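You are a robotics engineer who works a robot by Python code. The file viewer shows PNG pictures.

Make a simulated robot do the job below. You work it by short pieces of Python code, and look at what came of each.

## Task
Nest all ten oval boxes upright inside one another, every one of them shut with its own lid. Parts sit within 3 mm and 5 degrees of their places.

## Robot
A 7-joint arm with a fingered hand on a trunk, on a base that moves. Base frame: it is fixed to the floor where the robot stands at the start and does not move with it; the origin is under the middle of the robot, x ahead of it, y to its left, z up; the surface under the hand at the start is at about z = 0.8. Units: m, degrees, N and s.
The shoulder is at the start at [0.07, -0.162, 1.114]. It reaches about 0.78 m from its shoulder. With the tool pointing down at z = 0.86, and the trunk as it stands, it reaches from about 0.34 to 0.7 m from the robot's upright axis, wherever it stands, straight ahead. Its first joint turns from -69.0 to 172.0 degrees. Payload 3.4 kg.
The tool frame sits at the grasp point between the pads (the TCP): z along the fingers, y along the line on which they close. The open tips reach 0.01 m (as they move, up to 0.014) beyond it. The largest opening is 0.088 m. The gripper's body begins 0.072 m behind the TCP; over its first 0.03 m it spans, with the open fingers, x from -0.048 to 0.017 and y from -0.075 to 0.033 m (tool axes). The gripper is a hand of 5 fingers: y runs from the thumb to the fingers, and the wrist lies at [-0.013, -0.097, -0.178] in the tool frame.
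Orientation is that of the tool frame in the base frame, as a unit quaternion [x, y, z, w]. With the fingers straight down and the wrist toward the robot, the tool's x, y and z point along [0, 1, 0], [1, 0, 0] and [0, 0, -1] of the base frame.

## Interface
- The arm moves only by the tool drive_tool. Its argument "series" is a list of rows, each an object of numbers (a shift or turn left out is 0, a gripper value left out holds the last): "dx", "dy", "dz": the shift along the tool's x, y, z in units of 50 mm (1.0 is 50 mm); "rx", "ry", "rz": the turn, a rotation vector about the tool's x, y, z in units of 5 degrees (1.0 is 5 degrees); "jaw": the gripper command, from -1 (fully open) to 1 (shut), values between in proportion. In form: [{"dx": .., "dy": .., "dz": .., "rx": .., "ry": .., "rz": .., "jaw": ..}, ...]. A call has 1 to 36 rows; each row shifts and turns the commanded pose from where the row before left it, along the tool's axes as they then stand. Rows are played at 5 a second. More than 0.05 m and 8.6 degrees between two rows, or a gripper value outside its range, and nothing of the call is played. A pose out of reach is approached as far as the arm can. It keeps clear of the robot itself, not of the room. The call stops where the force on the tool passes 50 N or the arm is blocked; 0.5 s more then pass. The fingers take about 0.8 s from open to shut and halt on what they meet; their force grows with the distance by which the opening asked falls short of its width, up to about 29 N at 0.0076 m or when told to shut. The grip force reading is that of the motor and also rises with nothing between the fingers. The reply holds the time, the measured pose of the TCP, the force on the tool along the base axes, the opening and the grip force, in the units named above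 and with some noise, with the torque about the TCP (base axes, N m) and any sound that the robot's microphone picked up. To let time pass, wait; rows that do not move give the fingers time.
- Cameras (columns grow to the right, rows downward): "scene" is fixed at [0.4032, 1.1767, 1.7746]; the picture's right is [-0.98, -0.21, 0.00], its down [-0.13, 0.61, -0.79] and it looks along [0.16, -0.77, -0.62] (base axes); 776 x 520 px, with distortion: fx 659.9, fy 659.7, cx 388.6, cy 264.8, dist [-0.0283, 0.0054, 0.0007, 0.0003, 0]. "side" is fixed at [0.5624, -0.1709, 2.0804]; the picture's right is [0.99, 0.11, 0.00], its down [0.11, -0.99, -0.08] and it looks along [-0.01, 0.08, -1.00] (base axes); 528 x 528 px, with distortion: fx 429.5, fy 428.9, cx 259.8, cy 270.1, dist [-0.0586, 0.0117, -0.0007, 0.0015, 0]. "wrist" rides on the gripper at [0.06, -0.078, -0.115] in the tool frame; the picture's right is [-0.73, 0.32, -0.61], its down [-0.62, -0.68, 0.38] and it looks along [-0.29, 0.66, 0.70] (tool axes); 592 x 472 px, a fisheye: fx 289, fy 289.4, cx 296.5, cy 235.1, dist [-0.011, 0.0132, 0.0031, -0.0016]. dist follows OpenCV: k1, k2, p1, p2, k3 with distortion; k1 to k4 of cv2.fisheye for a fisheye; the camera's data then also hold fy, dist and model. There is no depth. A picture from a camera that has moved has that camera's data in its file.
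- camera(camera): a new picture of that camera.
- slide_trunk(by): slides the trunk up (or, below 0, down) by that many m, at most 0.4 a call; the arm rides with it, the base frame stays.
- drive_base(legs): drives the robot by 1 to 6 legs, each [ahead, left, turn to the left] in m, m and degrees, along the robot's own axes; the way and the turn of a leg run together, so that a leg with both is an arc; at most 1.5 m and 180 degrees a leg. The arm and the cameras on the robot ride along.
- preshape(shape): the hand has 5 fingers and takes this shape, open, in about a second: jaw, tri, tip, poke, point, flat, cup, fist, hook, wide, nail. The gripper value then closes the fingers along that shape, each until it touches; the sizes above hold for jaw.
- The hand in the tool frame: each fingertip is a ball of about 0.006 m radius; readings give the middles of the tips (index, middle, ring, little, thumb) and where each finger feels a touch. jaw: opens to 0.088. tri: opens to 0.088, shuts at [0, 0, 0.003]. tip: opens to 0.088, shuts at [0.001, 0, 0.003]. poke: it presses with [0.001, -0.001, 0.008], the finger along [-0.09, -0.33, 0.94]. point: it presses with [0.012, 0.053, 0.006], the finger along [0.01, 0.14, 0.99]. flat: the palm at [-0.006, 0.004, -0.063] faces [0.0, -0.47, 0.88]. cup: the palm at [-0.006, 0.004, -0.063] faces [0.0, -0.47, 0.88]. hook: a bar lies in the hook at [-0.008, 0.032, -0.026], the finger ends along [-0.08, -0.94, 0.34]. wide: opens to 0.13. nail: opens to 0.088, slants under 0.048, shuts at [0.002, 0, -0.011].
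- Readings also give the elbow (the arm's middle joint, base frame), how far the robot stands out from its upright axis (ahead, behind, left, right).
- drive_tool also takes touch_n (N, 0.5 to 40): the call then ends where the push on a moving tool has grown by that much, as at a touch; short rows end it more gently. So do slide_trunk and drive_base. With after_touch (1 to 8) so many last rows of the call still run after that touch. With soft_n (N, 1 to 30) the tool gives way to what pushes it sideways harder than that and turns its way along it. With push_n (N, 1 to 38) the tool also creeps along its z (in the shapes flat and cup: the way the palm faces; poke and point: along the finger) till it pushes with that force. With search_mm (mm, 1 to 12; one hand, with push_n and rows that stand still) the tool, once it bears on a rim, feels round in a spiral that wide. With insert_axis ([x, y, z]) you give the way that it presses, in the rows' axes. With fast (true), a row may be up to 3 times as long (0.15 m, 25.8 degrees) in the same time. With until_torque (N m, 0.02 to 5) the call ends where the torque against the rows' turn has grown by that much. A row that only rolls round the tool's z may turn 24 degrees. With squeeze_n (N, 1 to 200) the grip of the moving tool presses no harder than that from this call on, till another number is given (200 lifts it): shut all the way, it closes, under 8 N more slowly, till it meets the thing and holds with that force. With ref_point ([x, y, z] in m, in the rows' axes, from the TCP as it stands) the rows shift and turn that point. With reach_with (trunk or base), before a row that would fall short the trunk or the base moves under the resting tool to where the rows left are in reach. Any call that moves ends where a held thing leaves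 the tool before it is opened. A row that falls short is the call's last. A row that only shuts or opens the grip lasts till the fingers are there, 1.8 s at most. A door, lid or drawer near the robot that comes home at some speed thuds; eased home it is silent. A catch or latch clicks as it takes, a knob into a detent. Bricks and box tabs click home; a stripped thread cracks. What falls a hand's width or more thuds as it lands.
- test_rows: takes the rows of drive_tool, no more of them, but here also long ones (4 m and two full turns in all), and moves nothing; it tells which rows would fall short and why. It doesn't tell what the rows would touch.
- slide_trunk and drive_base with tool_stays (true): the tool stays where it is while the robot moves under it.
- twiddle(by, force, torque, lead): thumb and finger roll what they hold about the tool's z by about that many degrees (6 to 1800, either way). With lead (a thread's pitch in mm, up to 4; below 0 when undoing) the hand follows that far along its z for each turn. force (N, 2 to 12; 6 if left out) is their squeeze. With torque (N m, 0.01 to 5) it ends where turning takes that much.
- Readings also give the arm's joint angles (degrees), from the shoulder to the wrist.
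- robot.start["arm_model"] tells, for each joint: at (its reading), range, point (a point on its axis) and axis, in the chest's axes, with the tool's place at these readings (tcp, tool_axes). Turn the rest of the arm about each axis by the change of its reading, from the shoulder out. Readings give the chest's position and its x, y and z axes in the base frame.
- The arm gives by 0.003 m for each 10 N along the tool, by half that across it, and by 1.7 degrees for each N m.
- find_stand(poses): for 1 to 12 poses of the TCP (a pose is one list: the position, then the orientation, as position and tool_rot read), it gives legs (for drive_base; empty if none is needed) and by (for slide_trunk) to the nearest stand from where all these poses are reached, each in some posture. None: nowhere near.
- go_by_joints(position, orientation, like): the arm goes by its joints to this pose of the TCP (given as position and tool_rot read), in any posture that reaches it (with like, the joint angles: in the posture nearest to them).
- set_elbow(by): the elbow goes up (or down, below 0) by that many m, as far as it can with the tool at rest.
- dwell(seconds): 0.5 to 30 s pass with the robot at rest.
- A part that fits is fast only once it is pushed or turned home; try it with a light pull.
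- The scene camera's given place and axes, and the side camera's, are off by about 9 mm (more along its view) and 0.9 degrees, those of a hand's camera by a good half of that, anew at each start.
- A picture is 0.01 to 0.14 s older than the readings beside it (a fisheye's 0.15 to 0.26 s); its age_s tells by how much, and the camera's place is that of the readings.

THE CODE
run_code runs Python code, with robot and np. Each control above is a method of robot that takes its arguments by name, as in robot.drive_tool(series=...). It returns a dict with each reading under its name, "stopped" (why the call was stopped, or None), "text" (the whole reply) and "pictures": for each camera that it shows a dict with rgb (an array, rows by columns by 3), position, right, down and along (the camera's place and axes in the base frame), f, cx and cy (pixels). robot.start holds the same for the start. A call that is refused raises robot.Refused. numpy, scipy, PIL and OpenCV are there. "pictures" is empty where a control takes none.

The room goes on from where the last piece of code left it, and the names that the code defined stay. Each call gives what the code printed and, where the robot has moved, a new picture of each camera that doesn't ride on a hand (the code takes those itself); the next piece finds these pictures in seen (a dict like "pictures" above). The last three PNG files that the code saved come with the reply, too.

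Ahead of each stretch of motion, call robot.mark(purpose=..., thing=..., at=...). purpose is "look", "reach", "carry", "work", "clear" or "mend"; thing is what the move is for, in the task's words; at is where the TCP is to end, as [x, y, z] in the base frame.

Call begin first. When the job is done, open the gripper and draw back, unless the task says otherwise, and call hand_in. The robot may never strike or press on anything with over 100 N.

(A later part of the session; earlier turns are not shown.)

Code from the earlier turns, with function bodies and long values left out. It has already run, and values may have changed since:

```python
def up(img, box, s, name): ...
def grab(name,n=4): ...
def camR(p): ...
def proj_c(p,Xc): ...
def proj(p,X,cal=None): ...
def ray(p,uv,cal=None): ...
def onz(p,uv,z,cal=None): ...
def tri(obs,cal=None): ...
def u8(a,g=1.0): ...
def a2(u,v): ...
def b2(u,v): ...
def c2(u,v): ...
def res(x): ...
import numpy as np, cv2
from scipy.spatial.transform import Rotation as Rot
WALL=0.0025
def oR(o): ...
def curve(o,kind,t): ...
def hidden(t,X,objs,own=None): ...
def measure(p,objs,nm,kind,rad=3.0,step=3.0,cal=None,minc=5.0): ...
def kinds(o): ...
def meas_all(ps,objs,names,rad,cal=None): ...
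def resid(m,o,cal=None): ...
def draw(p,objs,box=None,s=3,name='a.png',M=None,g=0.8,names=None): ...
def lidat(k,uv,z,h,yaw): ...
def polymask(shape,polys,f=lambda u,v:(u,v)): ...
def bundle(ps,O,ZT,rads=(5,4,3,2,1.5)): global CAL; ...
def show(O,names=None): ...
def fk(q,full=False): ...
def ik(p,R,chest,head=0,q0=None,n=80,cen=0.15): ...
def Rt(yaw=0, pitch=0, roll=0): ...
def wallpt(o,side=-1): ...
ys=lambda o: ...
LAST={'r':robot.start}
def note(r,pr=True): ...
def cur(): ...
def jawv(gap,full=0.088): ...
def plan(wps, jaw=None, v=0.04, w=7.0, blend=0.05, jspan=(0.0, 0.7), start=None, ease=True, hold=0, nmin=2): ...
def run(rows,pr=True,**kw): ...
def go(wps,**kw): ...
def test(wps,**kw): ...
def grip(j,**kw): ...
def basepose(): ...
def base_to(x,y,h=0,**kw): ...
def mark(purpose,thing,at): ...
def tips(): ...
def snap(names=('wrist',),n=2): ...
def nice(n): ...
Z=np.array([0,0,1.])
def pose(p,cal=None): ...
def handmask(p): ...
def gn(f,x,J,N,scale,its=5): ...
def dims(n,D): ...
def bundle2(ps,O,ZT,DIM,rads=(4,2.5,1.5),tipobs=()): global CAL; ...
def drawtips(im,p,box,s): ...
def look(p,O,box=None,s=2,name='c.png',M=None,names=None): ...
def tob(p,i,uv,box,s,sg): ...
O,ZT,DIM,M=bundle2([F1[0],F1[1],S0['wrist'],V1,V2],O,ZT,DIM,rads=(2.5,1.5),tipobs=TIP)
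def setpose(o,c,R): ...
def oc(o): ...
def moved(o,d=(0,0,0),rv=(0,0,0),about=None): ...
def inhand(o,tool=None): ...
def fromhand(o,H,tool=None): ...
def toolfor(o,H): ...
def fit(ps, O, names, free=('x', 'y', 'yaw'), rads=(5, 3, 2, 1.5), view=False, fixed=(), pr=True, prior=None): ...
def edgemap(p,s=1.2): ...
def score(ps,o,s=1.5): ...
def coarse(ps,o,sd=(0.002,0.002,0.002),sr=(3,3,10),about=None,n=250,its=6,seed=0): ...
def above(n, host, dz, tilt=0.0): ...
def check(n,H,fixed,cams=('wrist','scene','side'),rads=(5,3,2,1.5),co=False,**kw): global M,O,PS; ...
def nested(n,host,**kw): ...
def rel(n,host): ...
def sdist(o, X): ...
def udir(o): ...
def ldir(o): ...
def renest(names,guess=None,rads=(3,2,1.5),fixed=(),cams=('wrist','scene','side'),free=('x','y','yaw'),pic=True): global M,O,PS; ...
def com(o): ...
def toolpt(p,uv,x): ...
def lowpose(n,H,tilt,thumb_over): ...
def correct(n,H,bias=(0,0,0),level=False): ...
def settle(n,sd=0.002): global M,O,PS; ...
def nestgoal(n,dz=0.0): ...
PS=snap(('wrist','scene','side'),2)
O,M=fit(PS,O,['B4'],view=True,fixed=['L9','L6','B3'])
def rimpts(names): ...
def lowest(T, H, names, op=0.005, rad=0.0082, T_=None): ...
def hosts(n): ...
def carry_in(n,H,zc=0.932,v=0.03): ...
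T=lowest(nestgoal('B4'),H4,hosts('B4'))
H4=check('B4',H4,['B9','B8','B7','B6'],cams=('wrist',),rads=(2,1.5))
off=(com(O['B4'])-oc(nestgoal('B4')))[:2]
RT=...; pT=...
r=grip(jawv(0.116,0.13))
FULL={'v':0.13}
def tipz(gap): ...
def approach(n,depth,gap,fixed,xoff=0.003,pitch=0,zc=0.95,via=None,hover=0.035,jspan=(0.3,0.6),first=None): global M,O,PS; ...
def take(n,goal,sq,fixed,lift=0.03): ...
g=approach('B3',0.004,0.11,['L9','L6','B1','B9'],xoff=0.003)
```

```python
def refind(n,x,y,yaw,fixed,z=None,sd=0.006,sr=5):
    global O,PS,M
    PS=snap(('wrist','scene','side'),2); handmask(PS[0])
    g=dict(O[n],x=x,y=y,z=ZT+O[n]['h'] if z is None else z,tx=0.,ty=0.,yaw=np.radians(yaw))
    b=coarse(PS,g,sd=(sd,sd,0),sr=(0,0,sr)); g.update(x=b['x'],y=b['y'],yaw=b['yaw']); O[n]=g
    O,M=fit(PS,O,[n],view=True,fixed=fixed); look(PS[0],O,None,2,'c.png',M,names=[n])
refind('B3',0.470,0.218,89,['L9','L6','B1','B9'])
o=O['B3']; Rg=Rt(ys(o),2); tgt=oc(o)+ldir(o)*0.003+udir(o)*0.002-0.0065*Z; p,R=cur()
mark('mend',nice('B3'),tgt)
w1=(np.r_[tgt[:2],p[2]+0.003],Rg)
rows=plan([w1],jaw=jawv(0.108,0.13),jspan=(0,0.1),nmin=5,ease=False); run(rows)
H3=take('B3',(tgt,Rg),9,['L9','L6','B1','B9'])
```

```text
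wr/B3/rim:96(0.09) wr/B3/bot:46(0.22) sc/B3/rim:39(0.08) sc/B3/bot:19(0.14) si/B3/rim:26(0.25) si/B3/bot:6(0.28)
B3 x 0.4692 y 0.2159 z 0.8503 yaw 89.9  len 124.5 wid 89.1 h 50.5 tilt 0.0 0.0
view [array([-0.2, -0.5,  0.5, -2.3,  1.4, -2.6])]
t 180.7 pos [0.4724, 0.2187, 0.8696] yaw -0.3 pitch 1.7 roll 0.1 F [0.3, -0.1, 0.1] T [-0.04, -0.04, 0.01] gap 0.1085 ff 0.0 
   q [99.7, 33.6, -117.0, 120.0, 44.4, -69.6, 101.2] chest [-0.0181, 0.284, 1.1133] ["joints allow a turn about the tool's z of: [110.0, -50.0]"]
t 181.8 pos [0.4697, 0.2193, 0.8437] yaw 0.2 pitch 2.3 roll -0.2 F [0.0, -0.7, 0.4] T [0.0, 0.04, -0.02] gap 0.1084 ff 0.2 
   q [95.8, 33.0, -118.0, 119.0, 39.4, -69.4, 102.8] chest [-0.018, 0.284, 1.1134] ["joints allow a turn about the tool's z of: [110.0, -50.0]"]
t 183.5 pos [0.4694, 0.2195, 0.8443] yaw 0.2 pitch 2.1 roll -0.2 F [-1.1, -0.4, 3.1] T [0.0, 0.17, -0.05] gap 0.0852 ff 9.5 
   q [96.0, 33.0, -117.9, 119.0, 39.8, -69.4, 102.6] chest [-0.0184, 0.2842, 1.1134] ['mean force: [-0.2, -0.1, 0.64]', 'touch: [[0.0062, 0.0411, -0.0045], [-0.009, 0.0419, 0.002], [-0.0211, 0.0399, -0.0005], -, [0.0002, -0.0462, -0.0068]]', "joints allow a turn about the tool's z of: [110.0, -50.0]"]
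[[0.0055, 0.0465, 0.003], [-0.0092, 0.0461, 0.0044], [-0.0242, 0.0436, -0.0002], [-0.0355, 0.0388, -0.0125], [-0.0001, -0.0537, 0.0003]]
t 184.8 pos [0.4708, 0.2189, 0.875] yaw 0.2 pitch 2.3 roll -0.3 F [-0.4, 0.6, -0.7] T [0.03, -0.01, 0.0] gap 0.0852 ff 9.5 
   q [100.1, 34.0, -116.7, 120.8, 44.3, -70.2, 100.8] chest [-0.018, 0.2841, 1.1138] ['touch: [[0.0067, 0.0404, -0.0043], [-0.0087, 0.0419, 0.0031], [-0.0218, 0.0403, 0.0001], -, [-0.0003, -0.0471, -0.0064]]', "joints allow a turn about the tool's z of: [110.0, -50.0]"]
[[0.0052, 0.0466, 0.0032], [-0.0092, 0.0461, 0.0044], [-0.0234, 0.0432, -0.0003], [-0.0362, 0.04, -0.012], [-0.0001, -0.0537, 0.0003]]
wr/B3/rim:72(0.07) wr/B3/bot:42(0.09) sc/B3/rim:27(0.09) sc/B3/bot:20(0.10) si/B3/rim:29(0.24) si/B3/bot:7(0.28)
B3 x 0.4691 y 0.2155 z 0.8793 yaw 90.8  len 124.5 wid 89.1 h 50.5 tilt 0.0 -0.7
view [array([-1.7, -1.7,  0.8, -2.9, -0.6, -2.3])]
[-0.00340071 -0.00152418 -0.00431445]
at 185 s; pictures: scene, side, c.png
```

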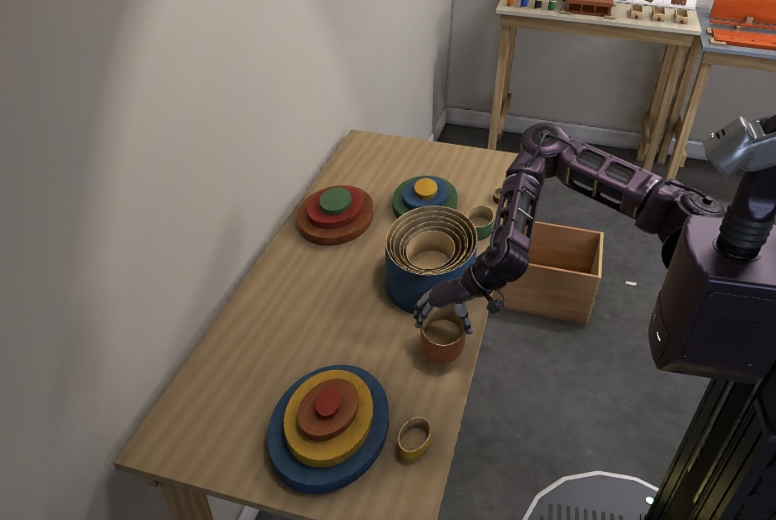

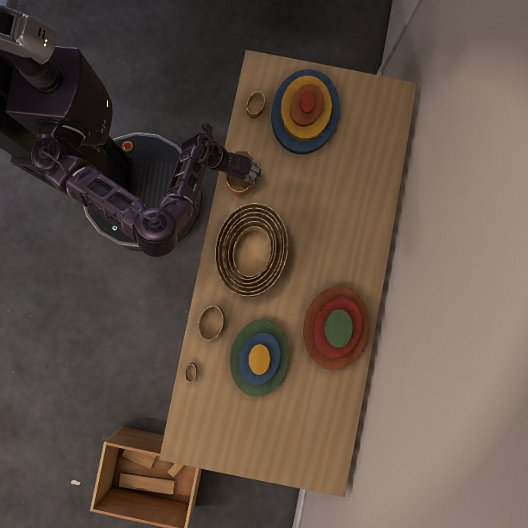

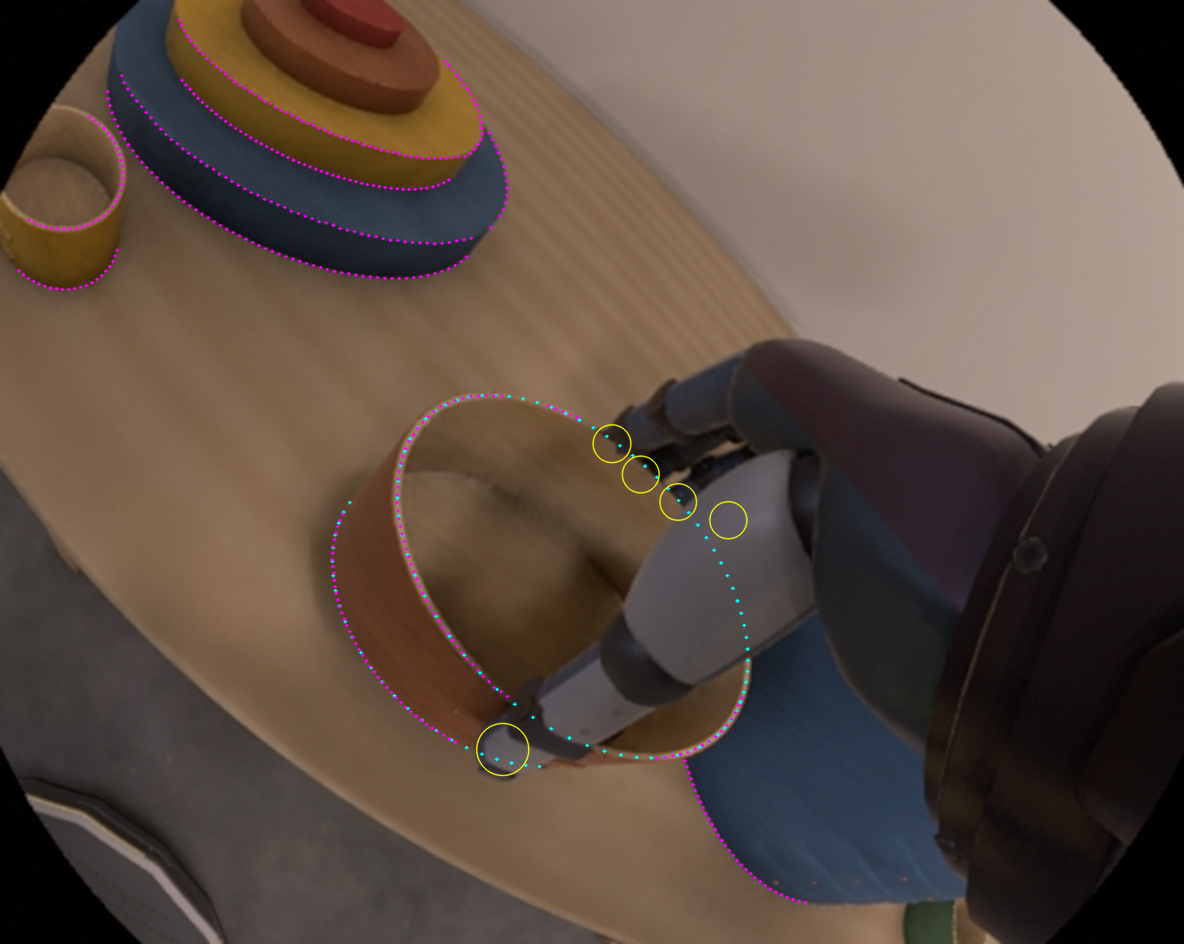

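```python
def put(n,H,gap,bias=-0.001,fx=('B9','B8','B7','B6')):
    H=check(n,H,list(fx),co=True,sr=(2,2,2),sd=(.001,.001,.001)); host='B%d'%(int(n[1])+1); rel(n,host)
    if np.linalg.norm(oc(O[n])[:2]-oc(O[host])[:2])>0.008 or abs(O[n]['tx'])+abs(O[n]['ty'])>0.15:
        look(PS[0],O,None,2,'c.png',M); print('NOT PLACED'); return H
    G=moved(nestgoal(n),udir(O[host])*bias); T=lowest(G,H,hosts(n)); print('drop',T['z']-G['z'])
    pT,RT=toolfor(T,H); go([(pT,RT)],v=0.011)
    mark('clear',nice(n),pT)
    r=grip(jawv(gap,FULL['v'])); settle(n)
carry_in('B3',H3)
put('B3',H3,0.096)
```

```text
t 188.2 pos [0.5312, -0.0118, 0.9345] yaw -6.0 pitch 2.0 roll -0.2 F [0.4, 0.3, -1.3] T [0.04, 0.0, 0.01] gap 0.0783 ff 8.4 
   q [111.4, 62.8, -119.8, 103.1, 64.2, -52.0, 57.2] chest [-0.0187, 0.282, 1.1157] ['touch: [[0.0049, 0.0429, -0.0039], [-0.0087, 0.0435, 0.0028], [-0.0221, 0.041, 0.0004], -, [0.0006, -0.0459, -0.0059]]', "joints allow a turn about the tool's z of: [80.0, -90.0]"]
wr/B3/rim:72(0.11) wr/B3/bot:31(0.06) sc/B3/rim:30(0.26) sc/B3/bot:18(0.39) si/B3/rim:31(0.24)
B3 x 0.5310 y -0.0155 z 0.9399 yaw 83.3  len 124.5 wid 89.1 h 50.5 tilt 1.8 -0.3
view [array([ 0.1, -1.2, -2.4, -1.6,  0.3, -2.3])]
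B3 in B4: along long -0.3 mm, toward far side 1.1 mm, dz 58.4, yaw -0.6, tilt 1.8 -0.3
drop 0.026115262186283905
t 189.7 pos [0.53, -0.0096, 0.8965] yaw -4.8 pitch 1.8 roll -1.8 F [-0.5, -0.3, 0.2] T [-0.04, 0.04, -0.01] gap 0.0774 ff 9.1 
   q [108.6, 61.5, -123.4, 103.2, 58.2, -48.4, 61.4] chest [-0.0181, 0.2816, 1.1122] ['touch: [[0.0048, 0.0433, -0.0051], [-0.0094, 0.0434, 0.0032], [-0.0222, 0.0404, -0.0003], -, [0.0003, -0.0457, -0.007]]', "joints allow a turn about the tool's z of: [90.0, -100.0]"]
t 191.0 pos [0.53, -0.0096, 0.8967] yaw -4.8 pitch 1.8 roll -1.8 F [-0.1, 0.3, -0.9] T [-0.06, -0.01, 0.01] gap 0.0939 ff 0.1 
   q [108.6, 61.5, -123.3, 103.2, 58.3, -48.5, 61.3] chest [-0.0181, 0.2815, 1.1122] ['mean force: [-0.21, -0.24, -0.13]', "joints allow a turn about the tool's z of: [90.0, -100.0]"]
wr/B3:68(0.06) wr/B4:90(0.08) wr/B5:109(0.06) wr/B6:110(0.16) wr/B7:118(0.11) wr/B8:102(0.07) wr/B9:92(0.12) sc/B3:29(0.30) sc/B4:24(0.32) sc/B5:32(0.18) sc/B6:29(0.22) sc/B7:43(0.15) sc/B8:41(0.16) sc/B9:66(0.16) si/B3:29(0.23) si/B4:28(0.19) si/B5:44(0.12) si/B6:48(0.12) si/B7:62(0.16) si/B8:73(0.15) si/B9:79(0.13)
B3 in B4: along long 0.1 mm, toward far side 5.1 mm, dz -6.3, yaw 2.6, tilt 0.0 0.0
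B4 in B5: along long -2.0 mm, toward far side 3.8 mm, dz -6.3, yaw 3.2, tilt 0.0 0.0
B5 in B6: along long 0.7 mm, toward far side 1.4 mm, dz -6.3, yaw -2.9, tilt 0.0 0.0
B6 in B7: along long -0.9 mm, toward far side -4.7 mm, dz -6.8, yaw -1.3, tilt 0.0 0.0
B7 in B8: along long 0.6 mm, toward far side 1.8 mm, dz -6.3, yaw -0.5, tilt 0.0 0.0
B8 in B9: along long -0.2 mm, toward far side -0.3 mm, dz -6.3, yaw -0.4, tilt 0.0 0.0
B9 x 0.5284 y -0.0129 z 0.9135 yaw 85.8  len 262.2 wid 199.8 h 113.7 tilt 0.0 0.0
at 191 s; pictures: scene, side, c.png
```

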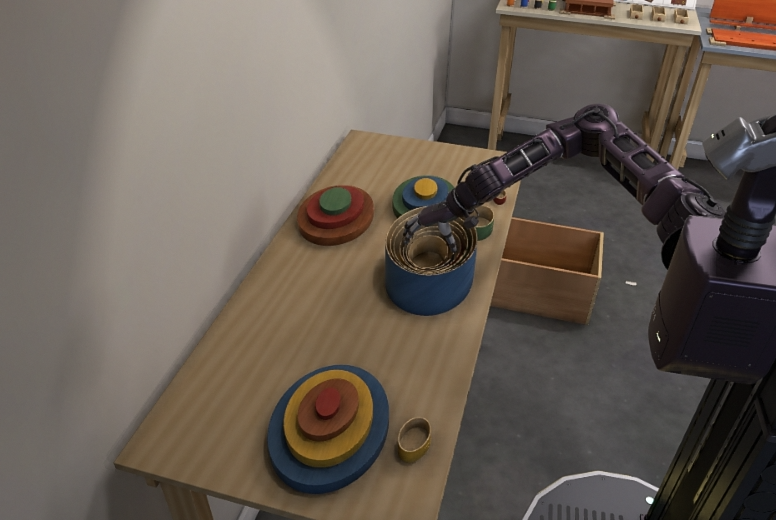

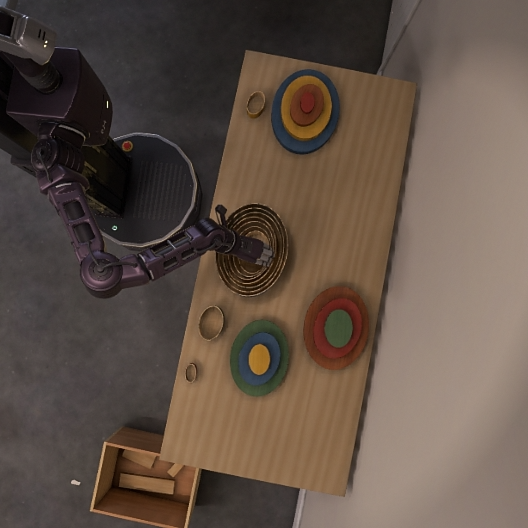

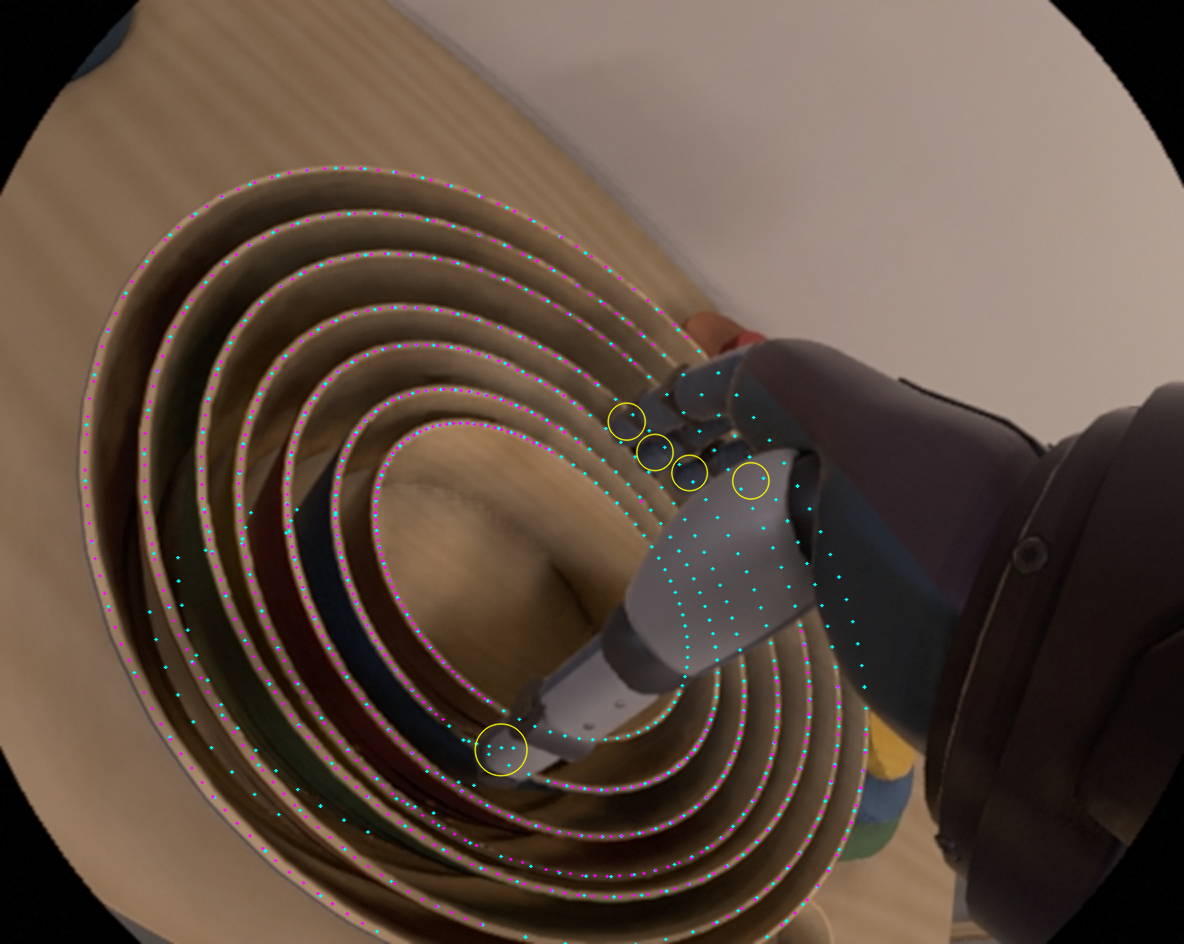

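```python
def allnest(): return sorted([m for m in O if m[0]=='B' and (O[m].get('use')==('rim',) or m=='B9')])
def remeasure(rads=(2,1.5,1.2),pic=True,names=None):
    global PS,O,M
    PS=snap(('wrist','scene','side'),2); handmask(PS[0]); ns=names or allnest()
    O,M=fit(PS,O,ns,view=True,rads=rads,pr=False)
    print(' '.join('%s/%s:%d(%.2f)'%(m[0]['name'][:2],m[1],len(m[3]),np.median(np.abs(resid(m,O[m[1]])/m[3][:,5]))) for m in M if m[2]=='rim' and m[0]['name']!='scene'))
    for m in ns:
        if m!='B9': rel(m,'B%d'%(int(m[1])+1))
    if pic: look(PS[0],O,None,2,'c.png',M,names=ns)
def nudge(n,dl,df,h=0.002,pitch=24,pre=0.003,clear=0.0):
    o=O[n]; d=ldir(o)*dl+udir(o)*df; L=np.linalg.norm(d); e=d/L
    Rn=Rt(ys(O['B9']),pitch); th=np.array(LAST['r']['fingertips'][4]); p,R=cur()
    rad=0.0061+0.0014*max(0,-e@udir(o))
    s=np.linspace(0.0,0.14,1401); X=oc(o)+s[:,None]*e; sd=-sdist(o,X)[0]-WALL; Xc=X[np.argmax(sd<rad)]+h*Z
    X0=Xc-e*pre; X1=Xc+e*L; f=lambda X:X-Rn@th; t0=p+R@th
    zt=max(t0[2],X0[2])+0.012+clear
    mark('mend',nice(n),f(X1))
    Rm=R if np.degrees(Rot.from_matrix(R.T@Rn).magnitude())>3 else Rn
    back=np.r_[(oc(O['B9'])-t0)[:2],0]; back=back/max(np.linalg.norm(back),1e-6)*0.004
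    wp=[(np.r_[t0[:2],zt]+back-R@th,Rm),(f(np.r_[X0[:2],zt]-e*0.004),Rn),(f(X0),Rn)]
    rows=plan(wp,v=[0.012,0.025,0.007],w=5,blend=0.006)+plan([(f(X1),Rn)],start=wp[-1],v=0.0025,hold=1)
    r=run(rows)
    for m in allnest():
        if int(m[1])<=int(n[1]): O[m]['x']+=d[0]; O[m]['y']+=d[1]
    return r
nudge('B6',0.0007,0.004,clear=0.008); remeasure(rads=(2.5,2,1.5,1.2))
T_=tips(); print('thumb to wall',(-sdist(O['B6'],T_[4])[0]-WALL)*1000,T_[4,2]-O['B6']['z'])
```

```text
t 194.6 pos [0.6412, -0.0136, 0.9175] yaw -4.0 pitch 23.7 roll 0.0 F [-1.2, -0.2, -0.5] T [0.0, 0.02, -0.01] gap 0.0976 ff 0.0 
   q [94.9, 54.1, -112.6, 85.8, 30.4, -33.1, 78.1] chest [-0.0181, 0.2814, 1.1151] ['touch: [-, -, -, -, [0.0, -0.05, 0.0034]]', "joints allow a turn about the tool's z of: [120.0, -30.0]"]
wr/B3:53(0.18) wr/B4:48(0.13) wr/B5:40(0.09) wr/B6:37(0.12) wr/B7:37(0.17) wr/B8:34(0.16) wr/B9:32(0.24) si/B3:19(0.23) si/B4:30(0.28) si/B5:36(0.17) si/B6:48(0.33) si/B7:57(0.21) si/B8:62(0.14) si/B9:73(0.14)
B3 in B4: along long 0.5 mm, toward far side 5.1 mm, dz -6.3, yaw 2.5, tilt 0.0 0.0
B4 in B5: along long -2.0 mm, toward far side 3.5 mm, dz -6.3, yaw 1.6, tilt 0.0 0.0
B5 in B6: along long 0.8 mm, toward far side 1.0 mm, dz -6.3, yaw -3.1, tilt 0.0 0.0
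B6 in B7: along long -0.5 mm, toward far side -2.6 mm, dz -6.8, yaw -1.1, tilt 0.0 0.0
B7 in B8: along long 0.5 mm, toward far side 2.3 mm, dz -6.3, yaw -1.2, tilt 0.0 0.0
B8 in B9: along long -0.2 mm, toward far side 0.0 mm, dz -6.3, yaw -1.1, tilt 0.0 0.0
thumb to wall [7.16695511] 0.0024878020698517744
at 195 s; pictures: scene, side, c.png
```

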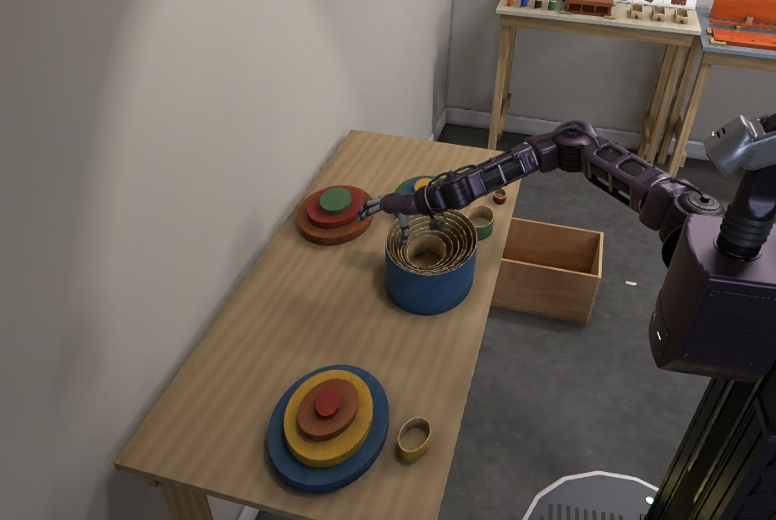

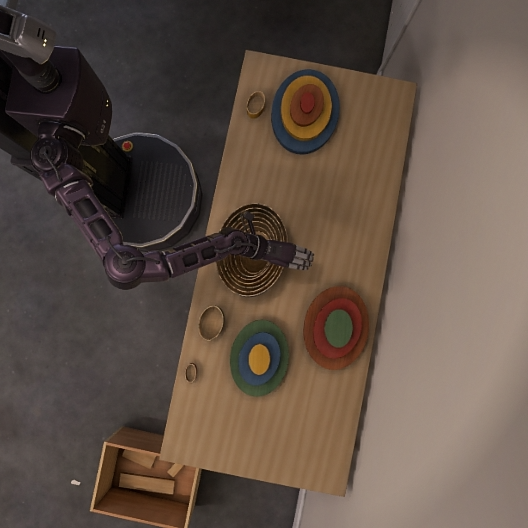

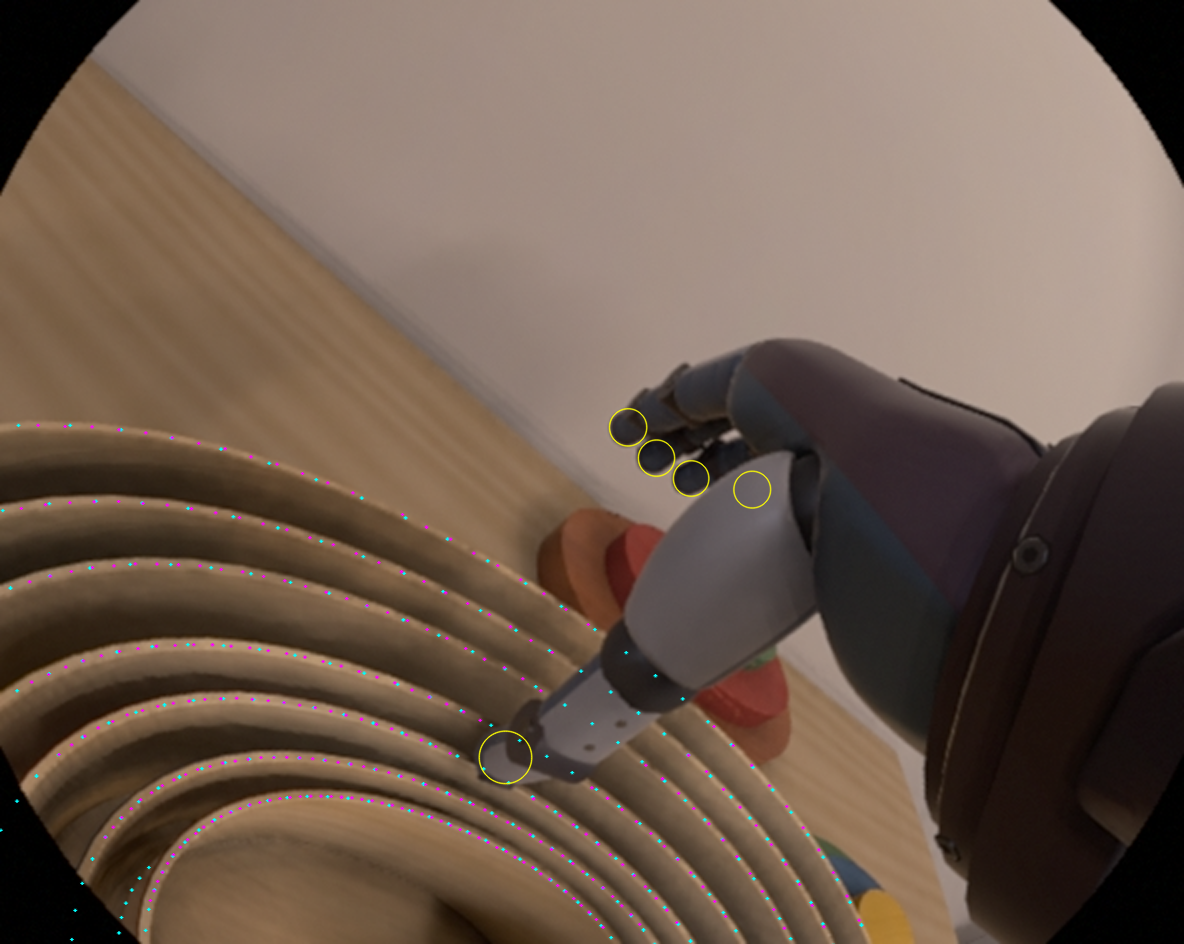

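```python
p,R=cur(); go([(p+udir(O['B6'])*0.0027,R)],v=0.002,hold=1)
for m in ('B6','B5','B4','B3'): O[m]['x']+=0.0022
remeasure(pic=False)
```

```text
t 195.9 pos [0.6439, -0.0133, 0.9173] yaw -4.0 pitch 23.7 roll 0.0 F [-1.5, 0.4, -0.1] T [0.0, 0.02, 0.03] gap 0.0976 ff 0.1 
   q [94.9, 53.8, -112.6, 85.1, 30.7, -32.7, 77.9] chest [-0.0182, 0.2814, 1.115] ['touch: [-, -, -, -, [0.0017, -0.049, 0.0028]]', "joints allow a turn about the tool's z of: [120.0, -30.0]"]
wr/B3:53(0.14) wr/B4:37(0.24) wr/B5:33(0.12) wr/B6:33(0.12) wr/B7:34(0.11) wr/B8:31(0.11) wr/B9:33(0.28) si/B3:25(0.24) si/B4:30(0.19) si/B5:37(0.20) si/B6:49(0.15) si/B7:57(0.09) si/B8:61(0.12) si/B9:71(0.12)
B3 in B4: along long -0.4 mm, toward far side 5.0 mm, dz -6.3, yaw 1.4, tilt 0.0 0.0
B4 in B5: along long -1.6 mm, toward far side 3.4 mm, dz -6.3, yaw 2.4, tilt 0.0 0.0
B5 in B6: along long 0.9 mm, toward far side 0.9 mm, dz -6.3, yaw -3.0, tilt 0.0 0.0
B6 in B7: along long -0.2 mm, toward far side -0.7 mm, dz -6.8, yaw -1.3, tilt 0.0 0.0
B7 in B8: along long 0.6 mm, toward far side 2.8 mm, dz -6.3, yaw -0.9, tilt 0.0 0.0
B8 in B9: along long -0.1 mm, toward far side 0.3 mm, dz -6.3, yaw -0.9, tilt 0.0 0.0
at 196 s; pictures: scene, side
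```

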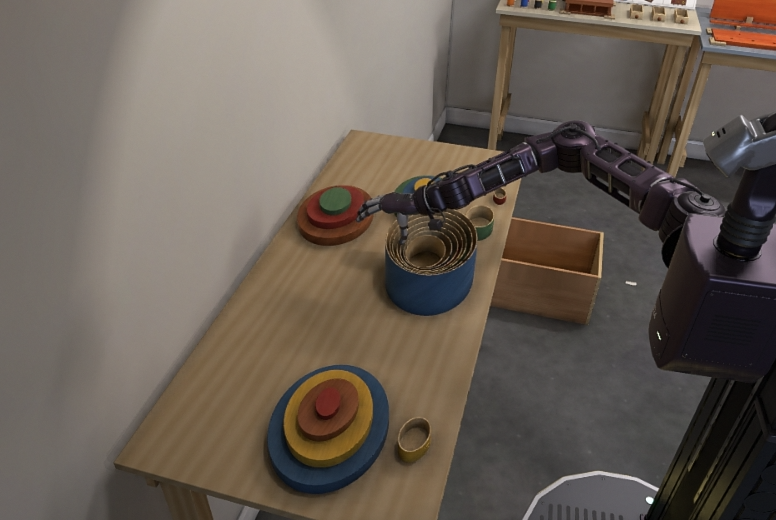

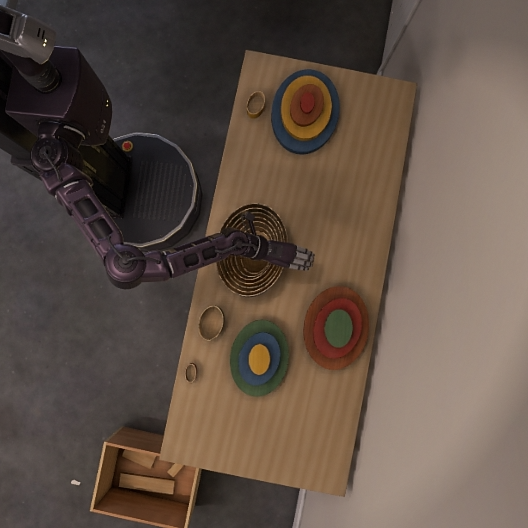

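```python
nudge('B3',0.0003,-0.0053,h=-0.002); remeasure(rads=(2.5,2,1.5,1.2))
T_=tips(); print('thumb to wall',(-sdist(O['B3'],T_[4])[0]-WALL)*1000,T_[4,2]-O['B3']['z'])
```

```text
t 199.5 pos [0.5498, -0.0118, 0.894] yaw -3.9 pitch 24.3 roll -0.4 F [0.2, 0.1, -0.7] T [0.01, 0.03, -0.01] gap 0.0947 ff 0.1 
   q [89.7, 68.3, -110.2, 109.7, 14.6, -43.4, 87.6] chest [-0.018, 0.282, 1.1171] ["joints allow a turn about the tool's z of: [110.0, -40.0]"]
wr/B3:107(0.30) wr/B4:115(0.15) wr/B5:124(0.08) wr/B6:125(0.12) wr/B7:102(0.15) wr/B8:92(0.11) wr/B9:73(0.19) si/B3:29(0.14) si/B4:32(0.11) si/B5:49(0.20) si/B6:54(0.14) si/B7:61(0.10) si/B8:73(0.10) si/B9:81(0.15)
B3 in B4: along long 0.3 mm, toward far side -0.2 mm, dz -6.3, yaw 3.3, tilt 0.0 0.0
B4 in B5: along long -1.9 mm, toward far side 3.5 mm, dz -6.3, yaw 3.2, tilt 0.0 0.0
B5 in B6: along long 0.6 mm, toward far side 1.0 mm, dz -6.3, yaw -2.5, tilt 0.0 0.0
B6 in B7: along long -0.0 mm, toward far side -0.6 mm, dz -6.8, yaw -2.3, tilt 0.0 0.0
B7 in B8: along long 0.8 mm, toward far side 3.3 mm, dz -6.3, yaw -0.5, tilt 0.0 0.0
B8 in B9: along long -0.1 mm, toward far side 0.7 mm, dz -6.3, yaw -0.4, tilt 0.0 0.0
thumb to wall [6.40632114] -0.0029027846096890686
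at 200 s; pictures: scene, side, c.png
```

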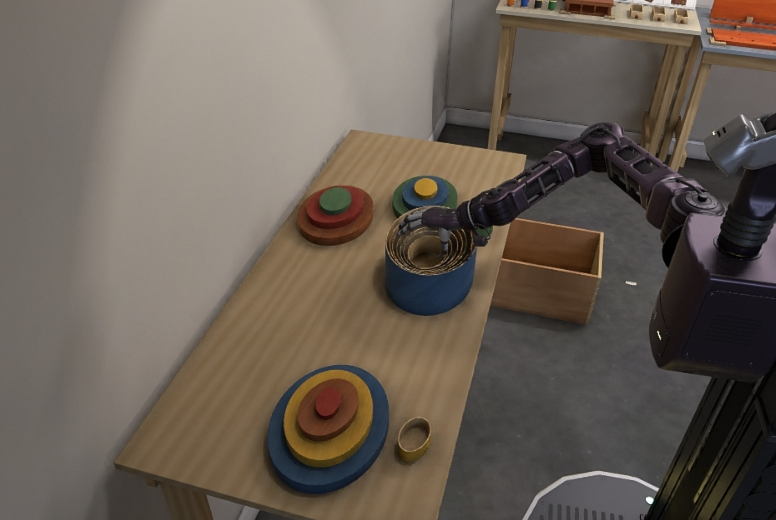

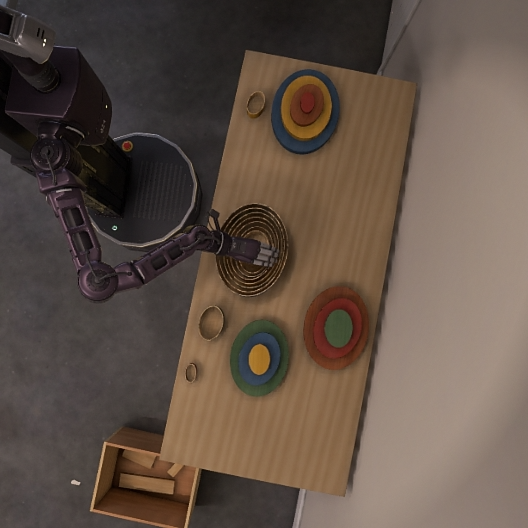

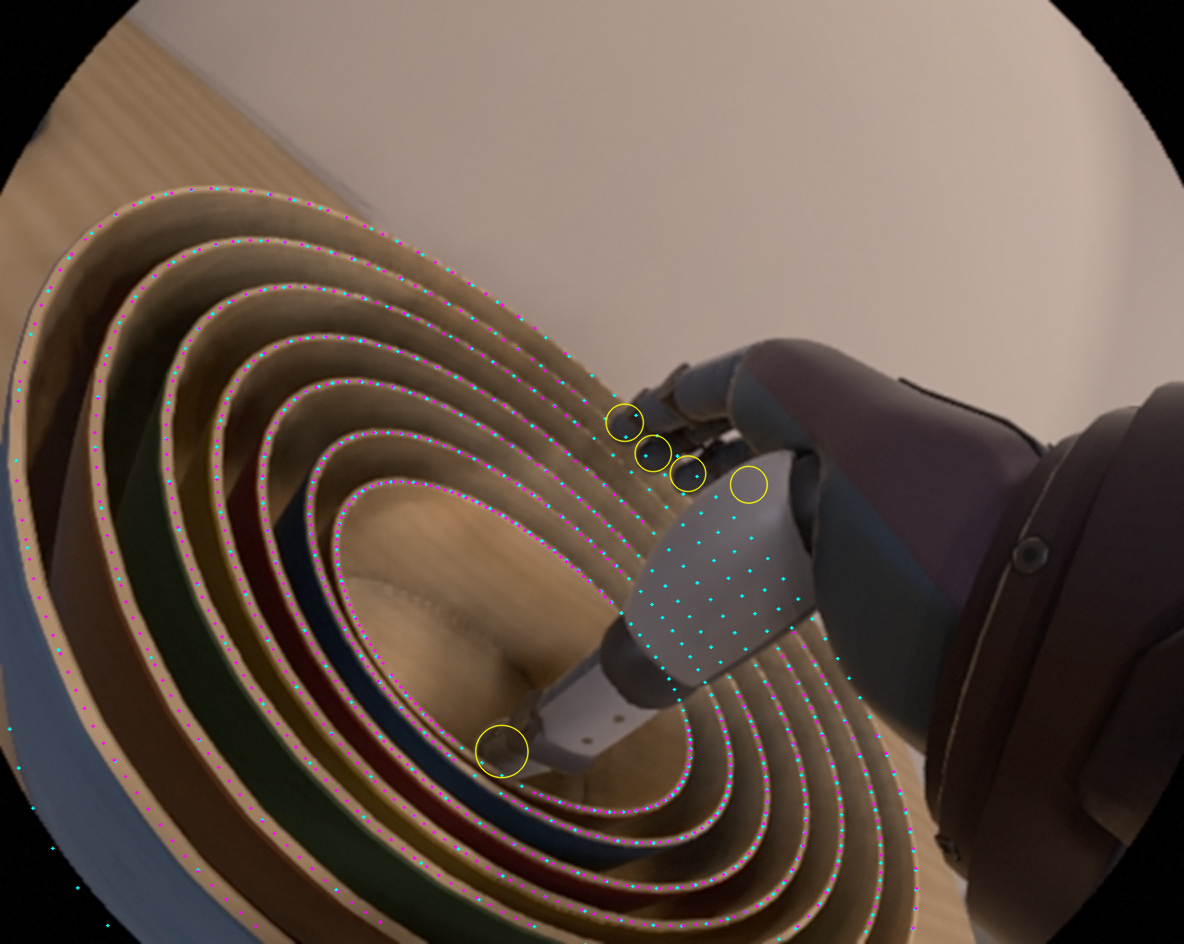

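```python
nudge('B4',0.0019,-0.0037,h=0.002,pre=0.002); remeasure(rads=(2.5,2,1.5,1.2),pic=False)
nudge('B7',-0.0006,-0.0038,h=0.002,pre=0.002); remeasure(rads=(2.5,2,1.5,1.2))
```

```text
t 201.8 pos [0.5438, 0.0092, 0.9046] yaw -4.2 pitch 24.0 roll 0.4 F [0.2, 0.1, -0.3] T [0.0, 0.01, -0.06] gap 0.0969 ff 0.0 
   q [92.5, 67.2, -111.5, 113.6, 16.1, -47.8, 88.7] chest [-0.0193, 0.2827, 1.1155] ['touch: [-, -, -, -, [0.0035, -0.0601, -0.0031]]', "joints allow a turn about the tool's z of: [40.0, -40.0]"]
wr/B3:88(0.25) wr/B4:110(0.10) wr/B5:121(0.07) wr/B6:123(0.11) wr/B7:109(0.10) wr/B8:93(0.11) wr/B9:80(0.22) si/B3:23(0.10) si/B4:30(0.17) si/B5:46(0.11) si/B6:55(0.14) si/B7:64(0.13) si/B8:70(0.09) si/B9:81(0.13)
B3 in B4: along long 0.4 mm, toward far side -0.6 mm, dz -6.3, yaw 3.7, tilt 0.0 0.0
B4 in B5: along long -1.4 mm, toward far side 2.2 mm, dz -6.3, yaw 3.4, tilt 0.0 0.0
B5 in B6: along long 0.9 mm, toward far side 0.5 mm, dz -6.3, yaw -2.5, tilt 0.0 0.0
B6 in B7: along long -0.0 mm, toward far side -0.9 mm, dz -6.8, yaw -2.0, tilt 0.0 0.0
B7 in B8: along long 0.7 mm, toward far side 3.3 mm, dz -6.3, yaw -0.5, tilt 0.0 0.0
B8 in B9: along long 0.0 mm, toward far side 0.6 mm, dz -6.3, yaw -0.7, tilt 0.0 0.0
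t 204.7 pos [0.506, -0.0204, 0.9219] yaw -4.1 pitch 24.2 roll -0.3 F [0.8, 1.0, 0.2] T [0.03, -0.03, 0.02] gap 0.0937 ff 0.1 
   q [94.9, 77.4, -110.6, 120.6, 19.3, -46.6, 81.7] chest [-0.0192, 0.2827, 1.1155] ['touch: [-, -, -, -, [0.0022, -0.0594, -0.0013]]', "joints allow a turn about the tool's z of: [40.0, -30.0]"]
wr/B3:103(0.26) wr/B4:86(0.10) wr/B5:96(0.06) wr/B6:111(0.13) wr/B7:115(0.12) wr/B8:122(0.07) wr/B9:119(0.09) si/B3:33(0.17) si/B4:34(0.15) si/B5:48(0.12) si/B6:59(0.08) si/B7:65(0.13) si/B8:71(0.11) si/B9:80(0.12)
B3 in B4: along long 0.2 mm, toward far side -0.5 mm, dz -6.3, yaw 3.3, tilt 0.0 0.0
B4 in B5: along long -1.2 mm, toward far side 1.3 mm, dz -6.3, yaw 3.1, tilt 0.0 0.0
B5 in B6: along long 0.9 mm, toward far side 0.4 mm, dz -6.3, yaw -2.5, tilt 0.0 0.0
B6 in B7: along long 0.0 mm, toward far side -0.8 mm, dz -6.8, yaw -2.0, tilt 0.0 0.0
B7 in B8: along long 0.8 mm, toward far side 2.7 mm, dz -6.3, yaw -0.6, tilt 0.0 0.0
B8 in B9: along long -0.1 mm, toward far side 0.1 mm, dz -6.3, yaw -0.5, tilt 0.0 0.0
at 205 s; pictures: scene, side, c.png
```

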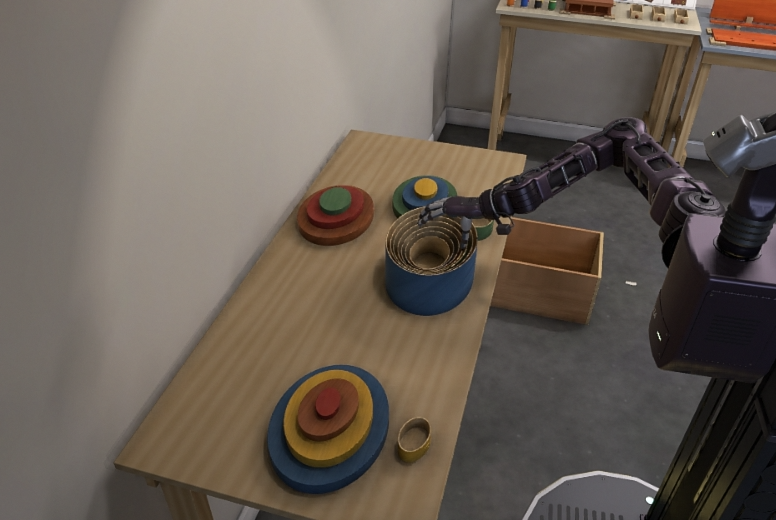

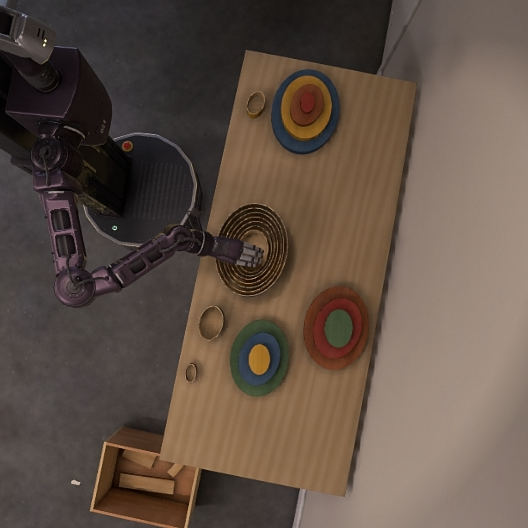

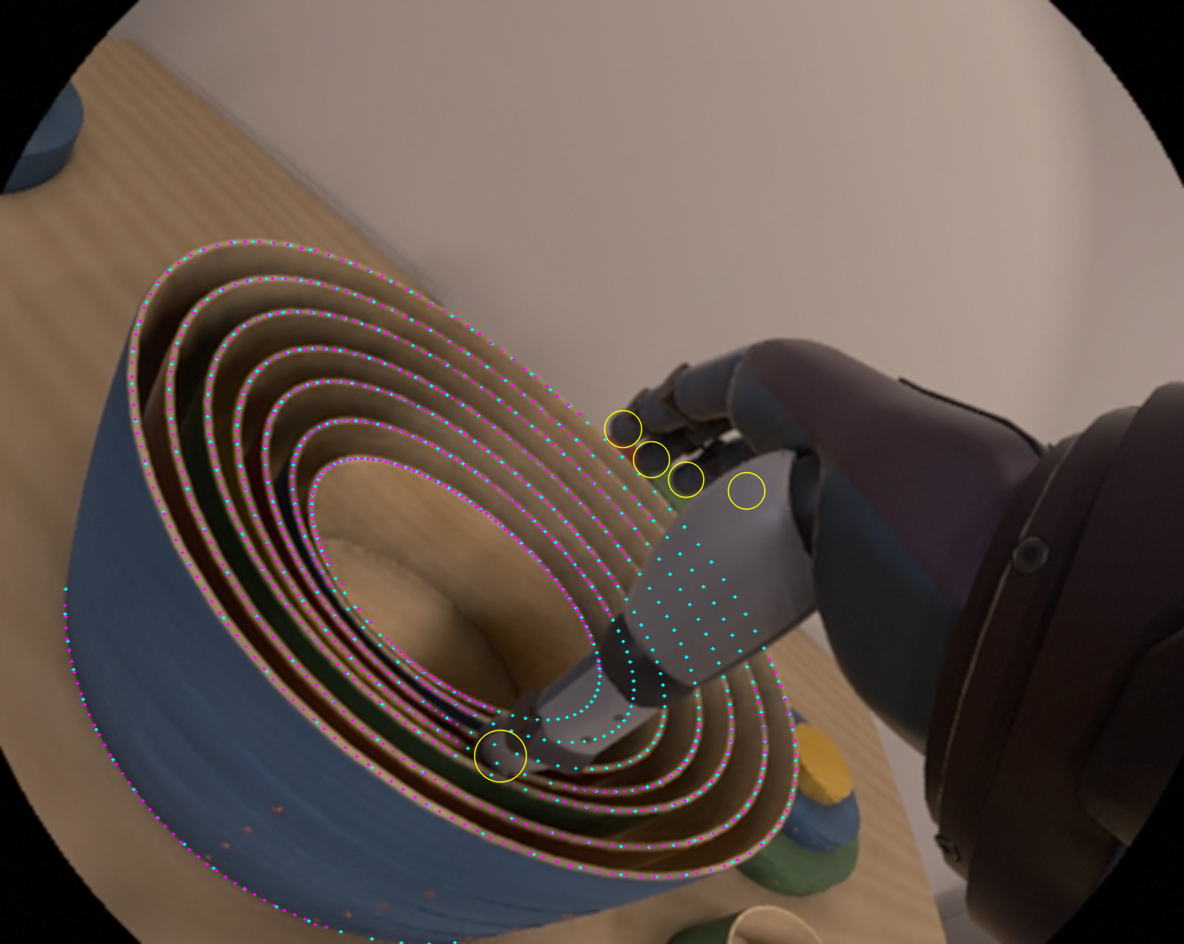

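```python
p,R=cur(); go([(p-udir(O['B7'])*0.0028,R)],v=0.003,hold=2)
for m in ('B7','B6','B5','B4','B3'): O[m]['x']-=0.002
p,R=cur()
g=approach('B2',0.006,0.092,['L7','L4','L1','B0','B9'],xoff=0.004,pitch=1,first=[(p+udir(O['B7'])*0.004+0.003*Z,R),(p+udir(O['B7'])*0.005+0.045*Z,R)],jspan=(0.4,0.5))
O,M=fit(PS,O,allnest(),view=True,fixed=['L7','L4','B2'],rads=(2,1.5,1.2),pr=False)
for m in allnest()[:-1]: rel(m,'B%d'%(int(m[1])+1))
look(PS[0],O,None,2,'c.png',M);
```

```text
t 206.2 pos [0.5029, -0.0205, 0.9247] yaw -4.1 pitch 24.2 roll -0.3 F [1.4, 1.0, -0.3] T [0.0, -0.01, 0.02] gap 0.0982 ff 0.1 
   q [94.9, 77.8, -110.5, 121.3, 19.2, -46.9, 81.7] chest [-0.0194, 0.2826, 1.1155] ['mean force: [1.17, 0.28, -0.34]', 'touch: [-, -, -, -, [0.0042, -0.0621, -0.0021]]', "joints allow a turn about the tool's z of: [40.0, -30.0]"]
t 209.5 pos [0.4368, -0.2289, 0.8701] yaw -7.0 pitch 0.6 roll 0.2 F [-0.7, 0.5, -0.1] T [0.03, -0.02, -0.01] gap 0.0929 ff 0.0 
   q [93.8, 88.5, -107.6, 85.9, 87.3, -38.7, 6.2] chest [-0.0191, 0.2819, 1.1164] ["joints allow a turn about the tool's z of: [100.0, -60.0]"]
wr/B2/rim:85(0.08) wr/B2/bot:40(0.19) sc/B2/rim:19(0.38) sc/B2/bot:6(0.04) si/B2/rim:18(0.28)
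B2 x 0.4342 y -0.2315 z 0.8398 yaw 82.0  len 101.6 wid 70.6 h 40.0 tilt 0.0 0.0
view [array([-0.8, -0.7, -2. , -3.4,  3.1,  0.6])]
B3 in B4: along long 0.4 mm, toward far side -0.6 mm, dz -6.3, yaw 3.1, tilt 0.0 0.0
B4 in B5: along long -1.1 mm, toward far side 1.4 mm, dz -6.3, yaw 3.5, tilt 0.0 0.0
B5 in B6: along long 0.9 mm, toward far side 0.4 mm, dz -6.3, yaw -2.9, tilt 0.0 0.0
B6 in B7: along long 0.0 mm, toward far side -0.3 mm, dz -6.8, yaw -1.5, tilt 0.0 0.0
B7 in B8: along long 0.4 mm, toward far side 0.3 mm, dz -6.3, yaw -0.8, tilt 0.0 0.0
B8 in B9: along long -0.1 mm, toward far side -1.6 mm, dz -6.3, yaw -1.1, tilt 0.0 0.0
at 209 s; pictures: scene, side, c.png
```

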